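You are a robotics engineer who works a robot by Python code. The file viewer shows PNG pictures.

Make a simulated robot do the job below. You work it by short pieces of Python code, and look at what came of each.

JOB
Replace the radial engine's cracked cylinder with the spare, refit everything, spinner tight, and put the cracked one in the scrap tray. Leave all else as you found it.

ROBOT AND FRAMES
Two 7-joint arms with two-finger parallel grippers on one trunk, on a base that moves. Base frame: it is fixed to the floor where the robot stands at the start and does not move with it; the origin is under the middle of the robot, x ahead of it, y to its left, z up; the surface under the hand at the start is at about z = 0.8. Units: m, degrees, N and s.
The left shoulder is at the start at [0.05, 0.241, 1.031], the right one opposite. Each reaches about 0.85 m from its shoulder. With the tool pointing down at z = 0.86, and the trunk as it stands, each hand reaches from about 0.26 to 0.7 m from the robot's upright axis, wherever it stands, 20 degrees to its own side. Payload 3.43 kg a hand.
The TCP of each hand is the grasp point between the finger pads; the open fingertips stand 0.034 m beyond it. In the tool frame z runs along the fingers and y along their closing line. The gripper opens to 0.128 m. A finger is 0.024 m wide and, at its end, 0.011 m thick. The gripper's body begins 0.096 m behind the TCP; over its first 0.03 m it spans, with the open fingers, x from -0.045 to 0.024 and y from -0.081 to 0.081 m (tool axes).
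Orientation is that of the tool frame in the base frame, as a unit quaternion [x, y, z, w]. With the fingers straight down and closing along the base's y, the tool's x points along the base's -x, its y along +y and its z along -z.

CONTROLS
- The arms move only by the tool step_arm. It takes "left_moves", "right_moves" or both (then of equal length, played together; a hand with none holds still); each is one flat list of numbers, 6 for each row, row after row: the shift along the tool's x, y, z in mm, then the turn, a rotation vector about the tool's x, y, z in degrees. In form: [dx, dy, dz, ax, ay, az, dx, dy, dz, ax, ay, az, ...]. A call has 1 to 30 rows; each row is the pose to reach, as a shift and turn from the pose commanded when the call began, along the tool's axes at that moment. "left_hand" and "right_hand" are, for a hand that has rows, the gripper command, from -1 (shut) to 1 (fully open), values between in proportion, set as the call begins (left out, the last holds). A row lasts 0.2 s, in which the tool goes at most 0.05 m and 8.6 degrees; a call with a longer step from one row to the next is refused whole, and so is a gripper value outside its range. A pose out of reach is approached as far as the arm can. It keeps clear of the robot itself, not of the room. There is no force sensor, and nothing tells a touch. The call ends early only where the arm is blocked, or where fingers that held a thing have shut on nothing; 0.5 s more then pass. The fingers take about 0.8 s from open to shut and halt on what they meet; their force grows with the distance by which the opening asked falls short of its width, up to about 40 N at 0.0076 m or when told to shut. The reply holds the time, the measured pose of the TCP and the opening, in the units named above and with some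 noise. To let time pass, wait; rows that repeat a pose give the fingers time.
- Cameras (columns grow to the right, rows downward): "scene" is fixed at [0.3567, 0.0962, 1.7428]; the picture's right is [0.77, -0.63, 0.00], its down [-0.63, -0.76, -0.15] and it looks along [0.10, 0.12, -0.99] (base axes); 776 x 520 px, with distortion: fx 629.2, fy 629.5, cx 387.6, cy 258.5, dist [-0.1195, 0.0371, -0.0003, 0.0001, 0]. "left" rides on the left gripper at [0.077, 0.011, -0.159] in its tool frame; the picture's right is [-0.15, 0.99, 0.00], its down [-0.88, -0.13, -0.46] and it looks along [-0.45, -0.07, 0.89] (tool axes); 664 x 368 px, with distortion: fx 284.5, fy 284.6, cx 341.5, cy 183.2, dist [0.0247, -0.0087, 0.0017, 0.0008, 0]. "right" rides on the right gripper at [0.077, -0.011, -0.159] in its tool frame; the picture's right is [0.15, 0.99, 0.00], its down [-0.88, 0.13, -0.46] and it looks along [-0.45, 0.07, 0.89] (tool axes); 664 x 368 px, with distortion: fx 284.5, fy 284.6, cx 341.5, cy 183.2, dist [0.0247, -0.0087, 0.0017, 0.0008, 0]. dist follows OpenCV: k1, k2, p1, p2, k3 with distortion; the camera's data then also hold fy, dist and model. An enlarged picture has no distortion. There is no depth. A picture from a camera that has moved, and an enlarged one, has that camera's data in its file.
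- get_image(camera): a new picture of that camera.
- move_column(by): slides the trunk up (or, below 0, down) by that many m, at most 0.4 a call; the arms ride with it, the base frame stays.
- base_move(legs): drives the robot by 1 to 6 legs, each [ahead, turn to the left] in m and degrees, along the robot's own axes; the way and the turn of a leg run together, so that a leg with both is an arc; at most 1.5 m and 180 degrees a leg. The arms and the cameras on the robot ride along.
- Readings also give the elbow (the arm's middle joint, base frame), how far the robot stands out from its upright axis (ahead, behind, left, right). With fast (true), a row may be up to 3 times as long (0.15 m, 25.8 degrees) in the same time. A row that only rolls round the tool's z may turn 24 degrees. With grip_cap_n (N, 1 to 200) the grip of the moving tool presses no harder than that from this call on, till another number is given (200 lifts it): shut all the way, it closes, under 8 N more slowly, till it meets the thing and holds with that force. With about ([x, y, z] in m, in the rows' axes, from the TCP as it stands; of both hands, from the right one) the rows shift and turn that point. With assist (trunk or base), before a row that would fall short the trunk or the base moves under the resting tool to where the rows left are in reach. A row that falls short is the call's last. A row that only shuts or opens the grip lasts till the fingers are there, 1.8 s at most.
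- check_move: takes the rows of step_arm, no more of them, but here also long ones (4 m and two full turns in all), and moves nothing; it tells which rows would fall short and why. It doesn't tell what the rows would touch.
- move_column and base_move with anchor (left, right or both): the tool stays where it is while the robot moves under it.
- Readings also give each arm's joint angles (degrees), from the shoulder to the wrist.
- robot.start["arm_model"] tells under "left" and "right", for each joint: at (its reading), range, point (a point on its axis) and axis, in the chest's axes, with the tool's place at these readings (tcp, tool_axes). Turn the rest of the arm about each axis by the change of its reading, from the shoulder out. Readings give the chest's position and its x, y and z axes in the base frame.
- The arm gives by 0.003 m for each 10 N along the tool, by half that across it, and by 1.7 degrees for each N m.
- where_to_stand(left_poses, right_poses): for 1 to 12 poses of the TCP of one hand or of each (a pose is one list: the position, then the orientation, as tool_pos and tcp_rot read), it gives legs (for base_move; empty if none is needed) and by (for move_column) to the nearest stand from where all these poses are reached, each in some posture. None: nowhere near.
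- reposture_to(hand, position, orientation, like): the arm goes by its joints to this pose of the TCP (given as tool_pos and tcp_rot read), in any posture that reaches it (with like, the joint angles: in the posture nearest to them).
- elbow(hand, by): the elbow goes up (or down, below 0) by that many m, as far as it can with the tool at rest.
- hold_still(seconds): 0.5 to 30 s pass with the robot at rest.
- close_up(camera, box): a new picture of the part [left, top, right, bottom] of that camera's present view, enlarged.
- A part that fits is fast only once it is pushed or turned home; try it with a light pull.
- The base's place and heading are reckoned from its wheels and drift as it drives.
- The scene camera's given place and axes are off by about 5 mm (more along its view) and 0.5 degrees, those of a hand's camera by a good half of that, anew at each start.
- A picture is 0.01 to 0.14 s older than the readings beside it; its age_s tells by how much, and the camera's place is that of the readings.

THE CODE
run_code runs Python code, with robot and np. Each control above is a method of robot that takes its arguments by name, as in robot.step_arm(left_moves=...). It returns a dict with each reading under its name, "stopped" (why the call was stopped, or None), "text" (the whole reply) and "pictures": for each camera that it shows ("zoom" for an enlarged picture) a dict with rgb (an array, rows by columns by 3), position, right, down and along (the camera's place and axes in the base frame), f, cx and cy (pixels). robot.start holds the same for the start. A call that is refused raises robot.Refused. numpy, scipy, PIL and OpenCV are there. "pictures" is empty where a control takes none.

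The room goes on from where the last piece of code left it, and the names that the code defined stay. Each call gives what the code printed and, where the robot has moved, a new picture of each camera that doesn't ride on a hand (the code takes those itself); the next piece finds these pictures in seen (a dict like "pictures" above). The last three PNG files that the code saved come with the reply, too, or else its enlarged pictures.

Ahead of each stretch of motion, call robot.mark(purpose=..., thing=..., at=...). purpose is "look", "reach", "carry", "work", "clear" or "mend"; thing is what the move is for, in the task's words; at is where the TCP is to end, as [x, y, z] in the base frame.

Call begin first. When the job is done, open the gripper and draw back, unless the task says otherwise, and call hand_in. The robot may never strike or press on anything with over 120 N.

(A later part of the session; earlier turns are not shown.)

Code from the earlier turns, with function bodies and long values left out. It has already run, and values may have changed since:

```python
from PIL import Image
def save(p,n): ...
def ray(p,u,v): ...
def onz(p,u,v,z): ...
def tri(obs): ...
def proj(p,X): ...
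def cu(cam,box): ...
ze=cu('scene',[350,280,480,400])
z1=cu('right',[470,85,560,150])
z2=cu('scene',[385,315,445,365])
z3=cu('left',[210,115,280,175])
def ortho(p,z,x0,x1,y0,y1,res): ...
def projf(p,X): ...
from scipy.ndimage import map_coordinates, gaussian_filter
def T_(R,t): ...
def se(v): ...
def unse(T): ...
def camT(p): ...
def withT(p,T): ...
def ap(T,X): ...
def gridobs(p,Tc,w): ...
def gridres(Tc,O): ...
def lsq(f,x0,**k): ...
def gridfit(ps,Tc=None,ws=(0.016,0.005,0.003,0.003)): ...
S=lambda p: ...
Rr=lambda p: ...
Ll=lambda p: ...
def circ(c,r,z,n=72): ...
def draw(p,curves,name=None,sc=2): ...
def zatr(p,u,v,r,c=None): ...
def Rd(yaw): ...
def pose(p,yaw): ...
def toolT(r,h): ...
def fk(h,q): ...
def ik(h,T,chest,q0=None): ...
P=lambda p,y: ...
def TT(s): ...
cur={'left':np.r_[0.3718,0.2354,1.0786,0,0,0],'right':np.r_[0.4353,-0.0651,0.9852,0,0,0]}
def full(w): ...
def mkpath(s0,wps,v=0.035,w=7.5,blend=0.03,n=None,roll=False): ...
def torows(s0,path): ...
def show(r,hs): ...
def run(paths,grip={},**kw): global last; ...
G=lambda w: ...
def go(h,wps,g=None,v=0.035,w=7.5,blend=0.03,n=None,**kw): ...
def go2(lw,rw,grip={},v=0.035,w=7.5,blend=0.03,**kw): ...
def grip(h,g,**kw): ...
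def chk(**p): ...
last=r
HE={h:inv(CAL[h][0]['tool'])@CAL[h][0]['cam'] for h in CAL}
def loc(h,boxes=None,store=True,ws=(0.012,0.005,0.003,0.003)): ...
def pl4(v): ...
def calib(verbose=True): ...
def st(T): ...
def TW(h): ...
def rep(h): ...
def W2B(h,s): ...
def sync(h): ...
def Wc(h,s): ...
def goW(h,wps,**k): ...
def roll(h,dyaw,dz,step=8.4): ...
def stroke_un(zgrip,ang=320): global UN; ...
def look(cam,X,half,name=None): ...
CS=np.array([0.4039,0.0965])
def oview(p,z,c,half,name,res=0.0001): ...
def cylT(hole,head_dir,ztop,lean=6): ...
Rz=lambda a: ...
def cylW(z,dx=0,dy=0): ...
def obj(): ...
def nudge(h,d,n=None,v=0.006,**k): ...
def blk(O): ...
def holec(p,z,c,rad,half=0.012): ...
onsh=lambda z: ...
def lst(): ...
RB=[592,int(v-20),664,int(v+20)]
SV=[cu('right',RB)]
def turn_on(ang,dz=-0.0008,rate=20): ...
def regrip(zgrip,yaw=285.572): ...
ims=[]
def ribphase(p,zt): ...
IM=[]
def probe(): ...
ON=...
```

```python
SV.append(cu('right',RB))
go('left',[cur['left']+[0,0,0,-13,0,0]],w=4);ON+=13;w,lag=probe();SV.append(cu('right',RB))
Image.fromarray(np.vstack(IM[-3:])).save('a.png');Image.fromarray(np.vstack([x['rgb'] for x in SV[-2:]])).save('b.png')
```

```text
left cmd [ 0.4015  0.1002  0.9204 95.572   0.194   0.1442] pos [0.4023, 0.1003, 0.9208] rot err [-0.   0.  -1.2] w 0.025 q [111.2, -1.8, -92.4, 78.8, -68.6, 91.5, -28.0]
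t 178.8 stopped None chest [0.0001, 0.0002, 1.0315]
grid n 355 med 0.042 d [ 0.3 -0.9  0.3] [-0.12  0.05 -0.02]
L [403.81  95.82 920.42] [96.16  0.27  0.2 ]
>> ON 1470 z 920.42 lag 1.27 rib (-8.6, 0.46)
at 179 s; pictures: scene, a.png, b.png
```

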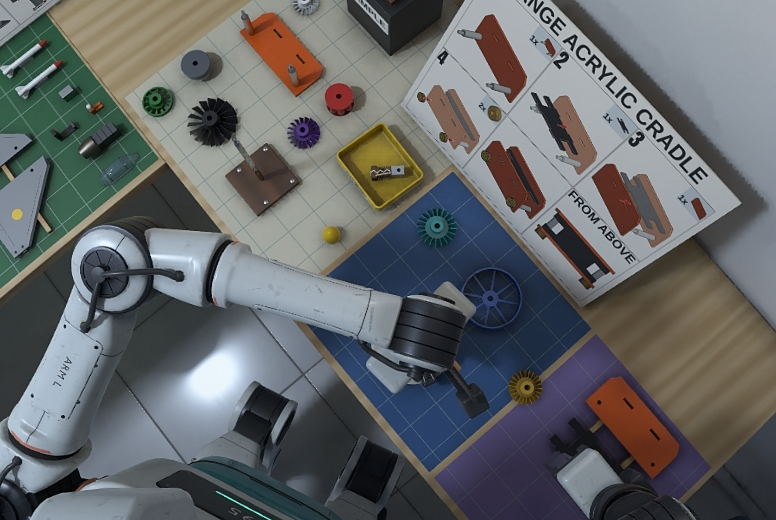

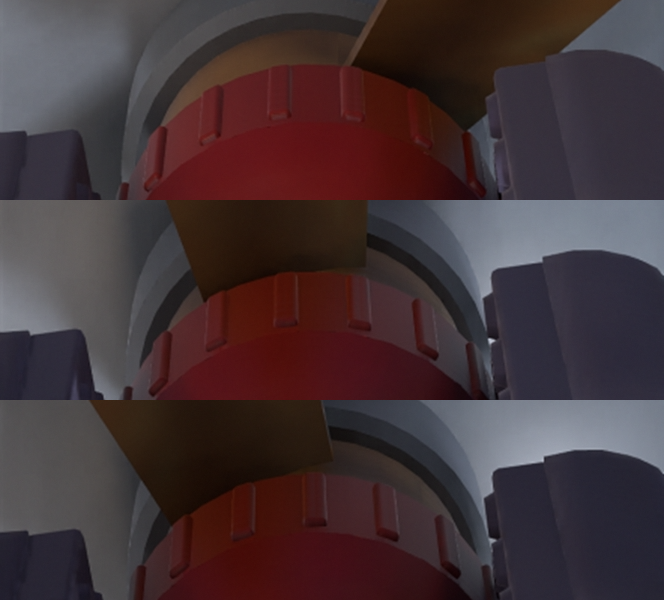

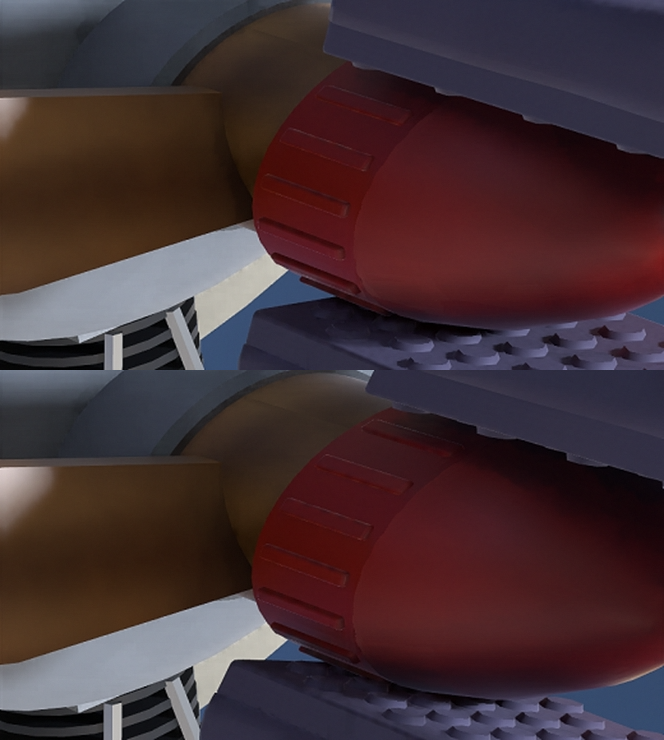

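```python
robot.mark(purpose='clear',thing='spinner',at=[0.33,0.26,1.02])
grip('left',G(0.05))
s=cur['left'].copy()
go('left',[s+[0,0,0.075,0,0,0],[0.33,0.26,1.02,40,0,0]],g=1,blend=0.03)
loc('left',store=False);loc('right',store=False)
cv=[circ(CS,.013,.884),circ(CS,.013,.896),circ(CS,.0316,.854)]
a=draw(look('right',[*CS,.885],55),cv,sc=1);b=draw(Rr(z1),cv,sc=1);c=draw(look('left',[*CS,.88],60),cv,sc=1);d_=draw(Ll(z3),cv,sc=1)
Image.fromarray(np.vstack([np.hstack([b,a]),np.hstack([d_,c])])).save('a.png')
Image.fromarray(np.hstack([ze['rgb'],cu('scene',[350,280,480,400])['rgb']])).save('b.png')
Image.fromarray(np.hstack([z2['rgb'],cu('scene',[385,315,445,365])['rgb']])).save('c.png')
```

```text
left cmd [ 0.4015  0.1002  0.9204 95.572   0.194   0.1442] pos [0.4025, 0.1004, 0.9209] rot err [-0.1 -0.  -0.2] w 0.05 q [111.1, -1.8, -92.3, 78.7, -68.7, 91.6, -29.1]
t 179.9 stopped None chest [-0.0, 0.0002, 1.0315]
left cmd [ 0.33  0.26  1.02 40.    0.    0.  ] pos [0.3304, 0.261, 1.02] rot err [0.2 0.2 0.2] w 0.1278 q [119.4, 26.9, -86.5, 93.3, -62.0, 104.1, -94.3]
t 182.6 stopped None chest [-0.0, 0.0002, 1.0314]
grid n 548 med 0.032 d [-0.5 -0.6 -0.5] [-0.07  0.05 -0.21]
grid n 453 med 0.013 d [ 0.1  1.5 -0.5] [0.14 0.08 0.05]
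at 183 s; pictures: scene, a.png, b.png, c.png
```

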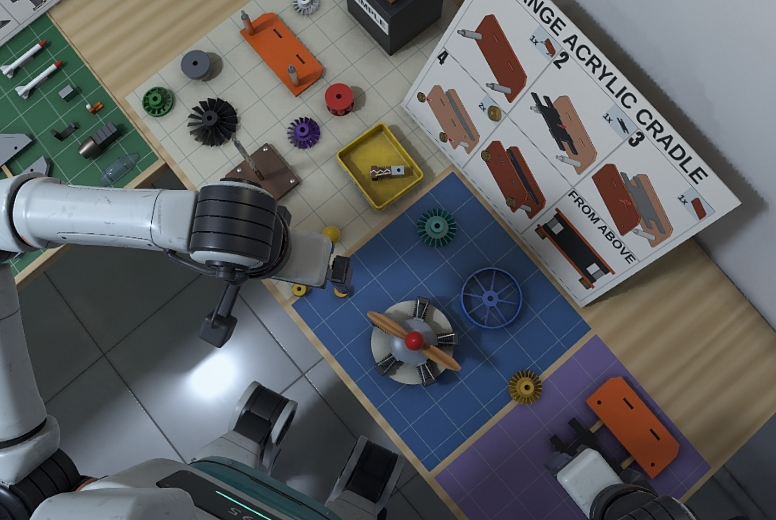

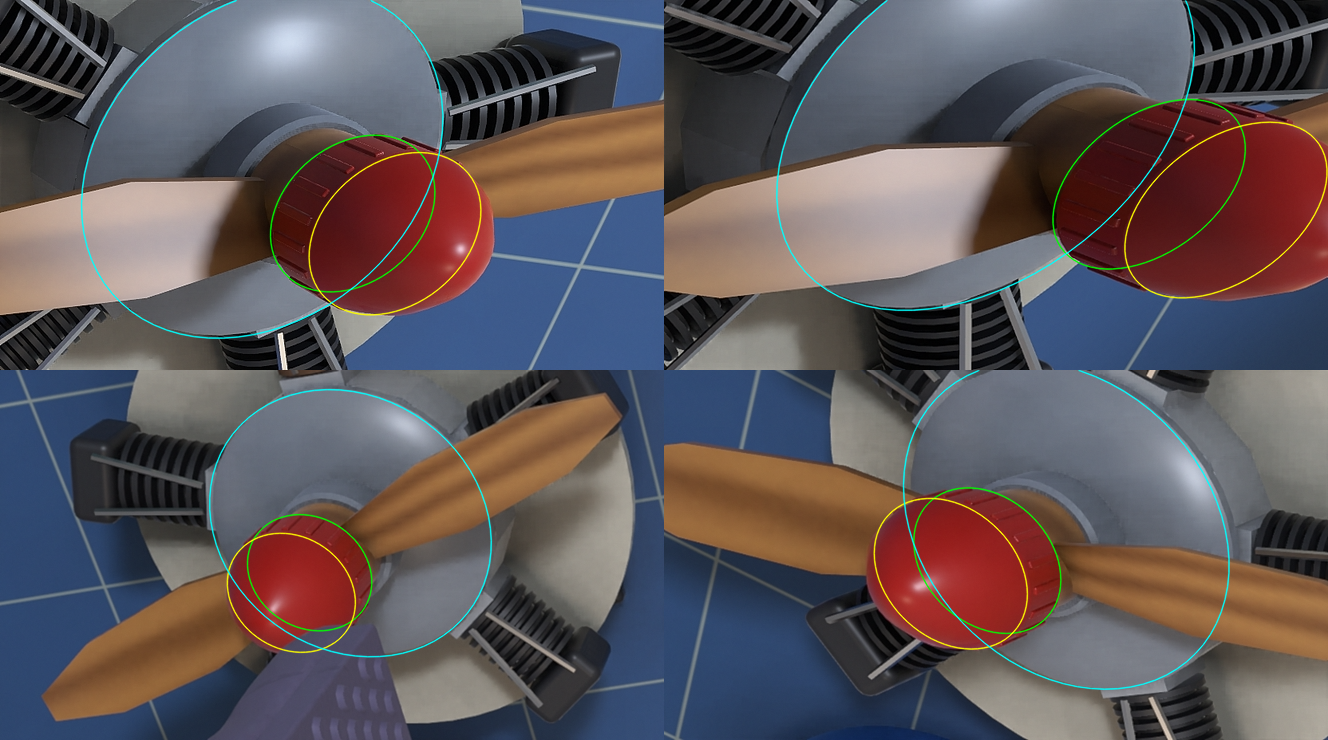

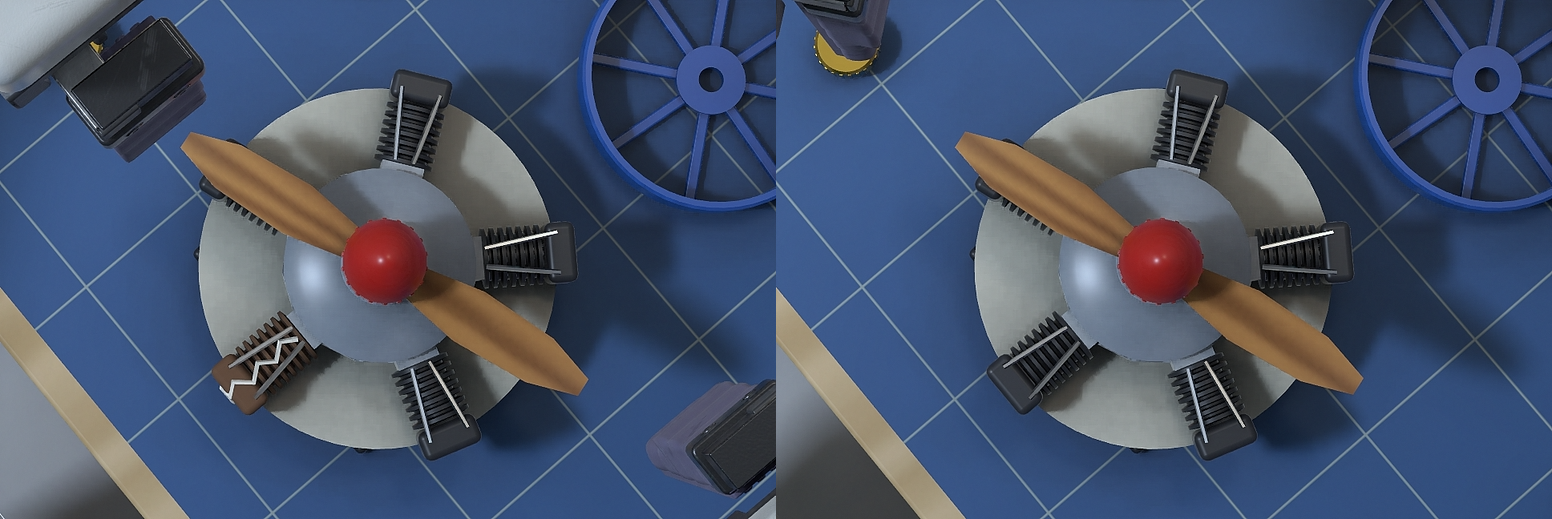

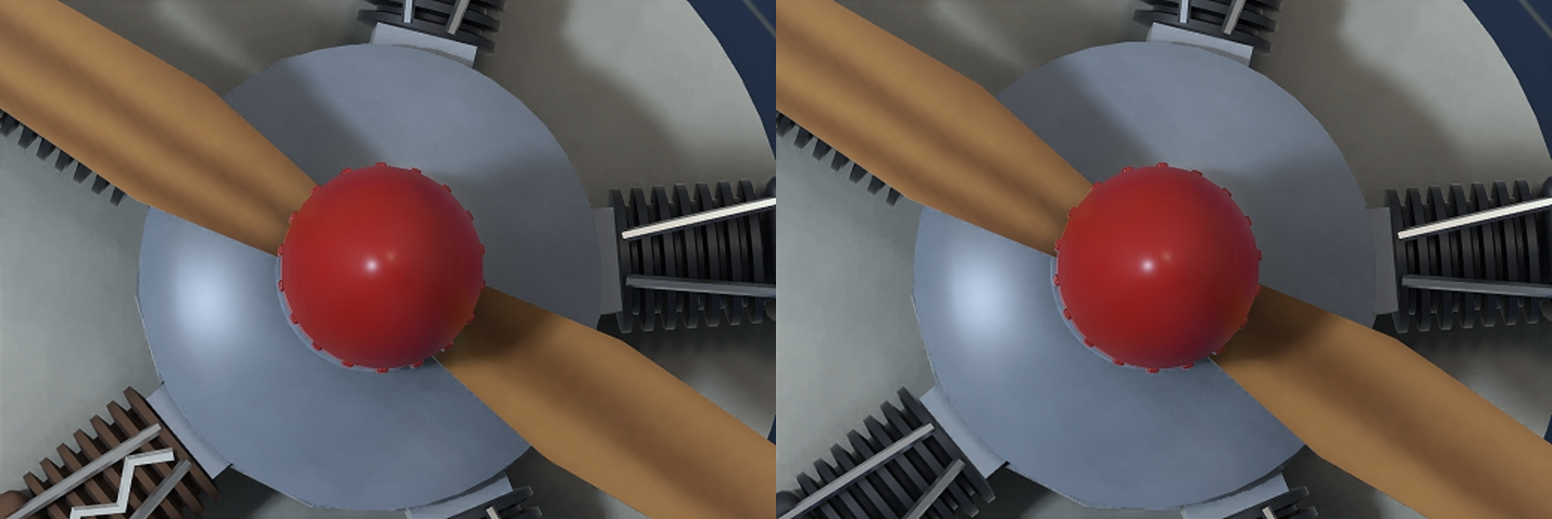

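Request:
hand_in()

```text
Handed in.
```

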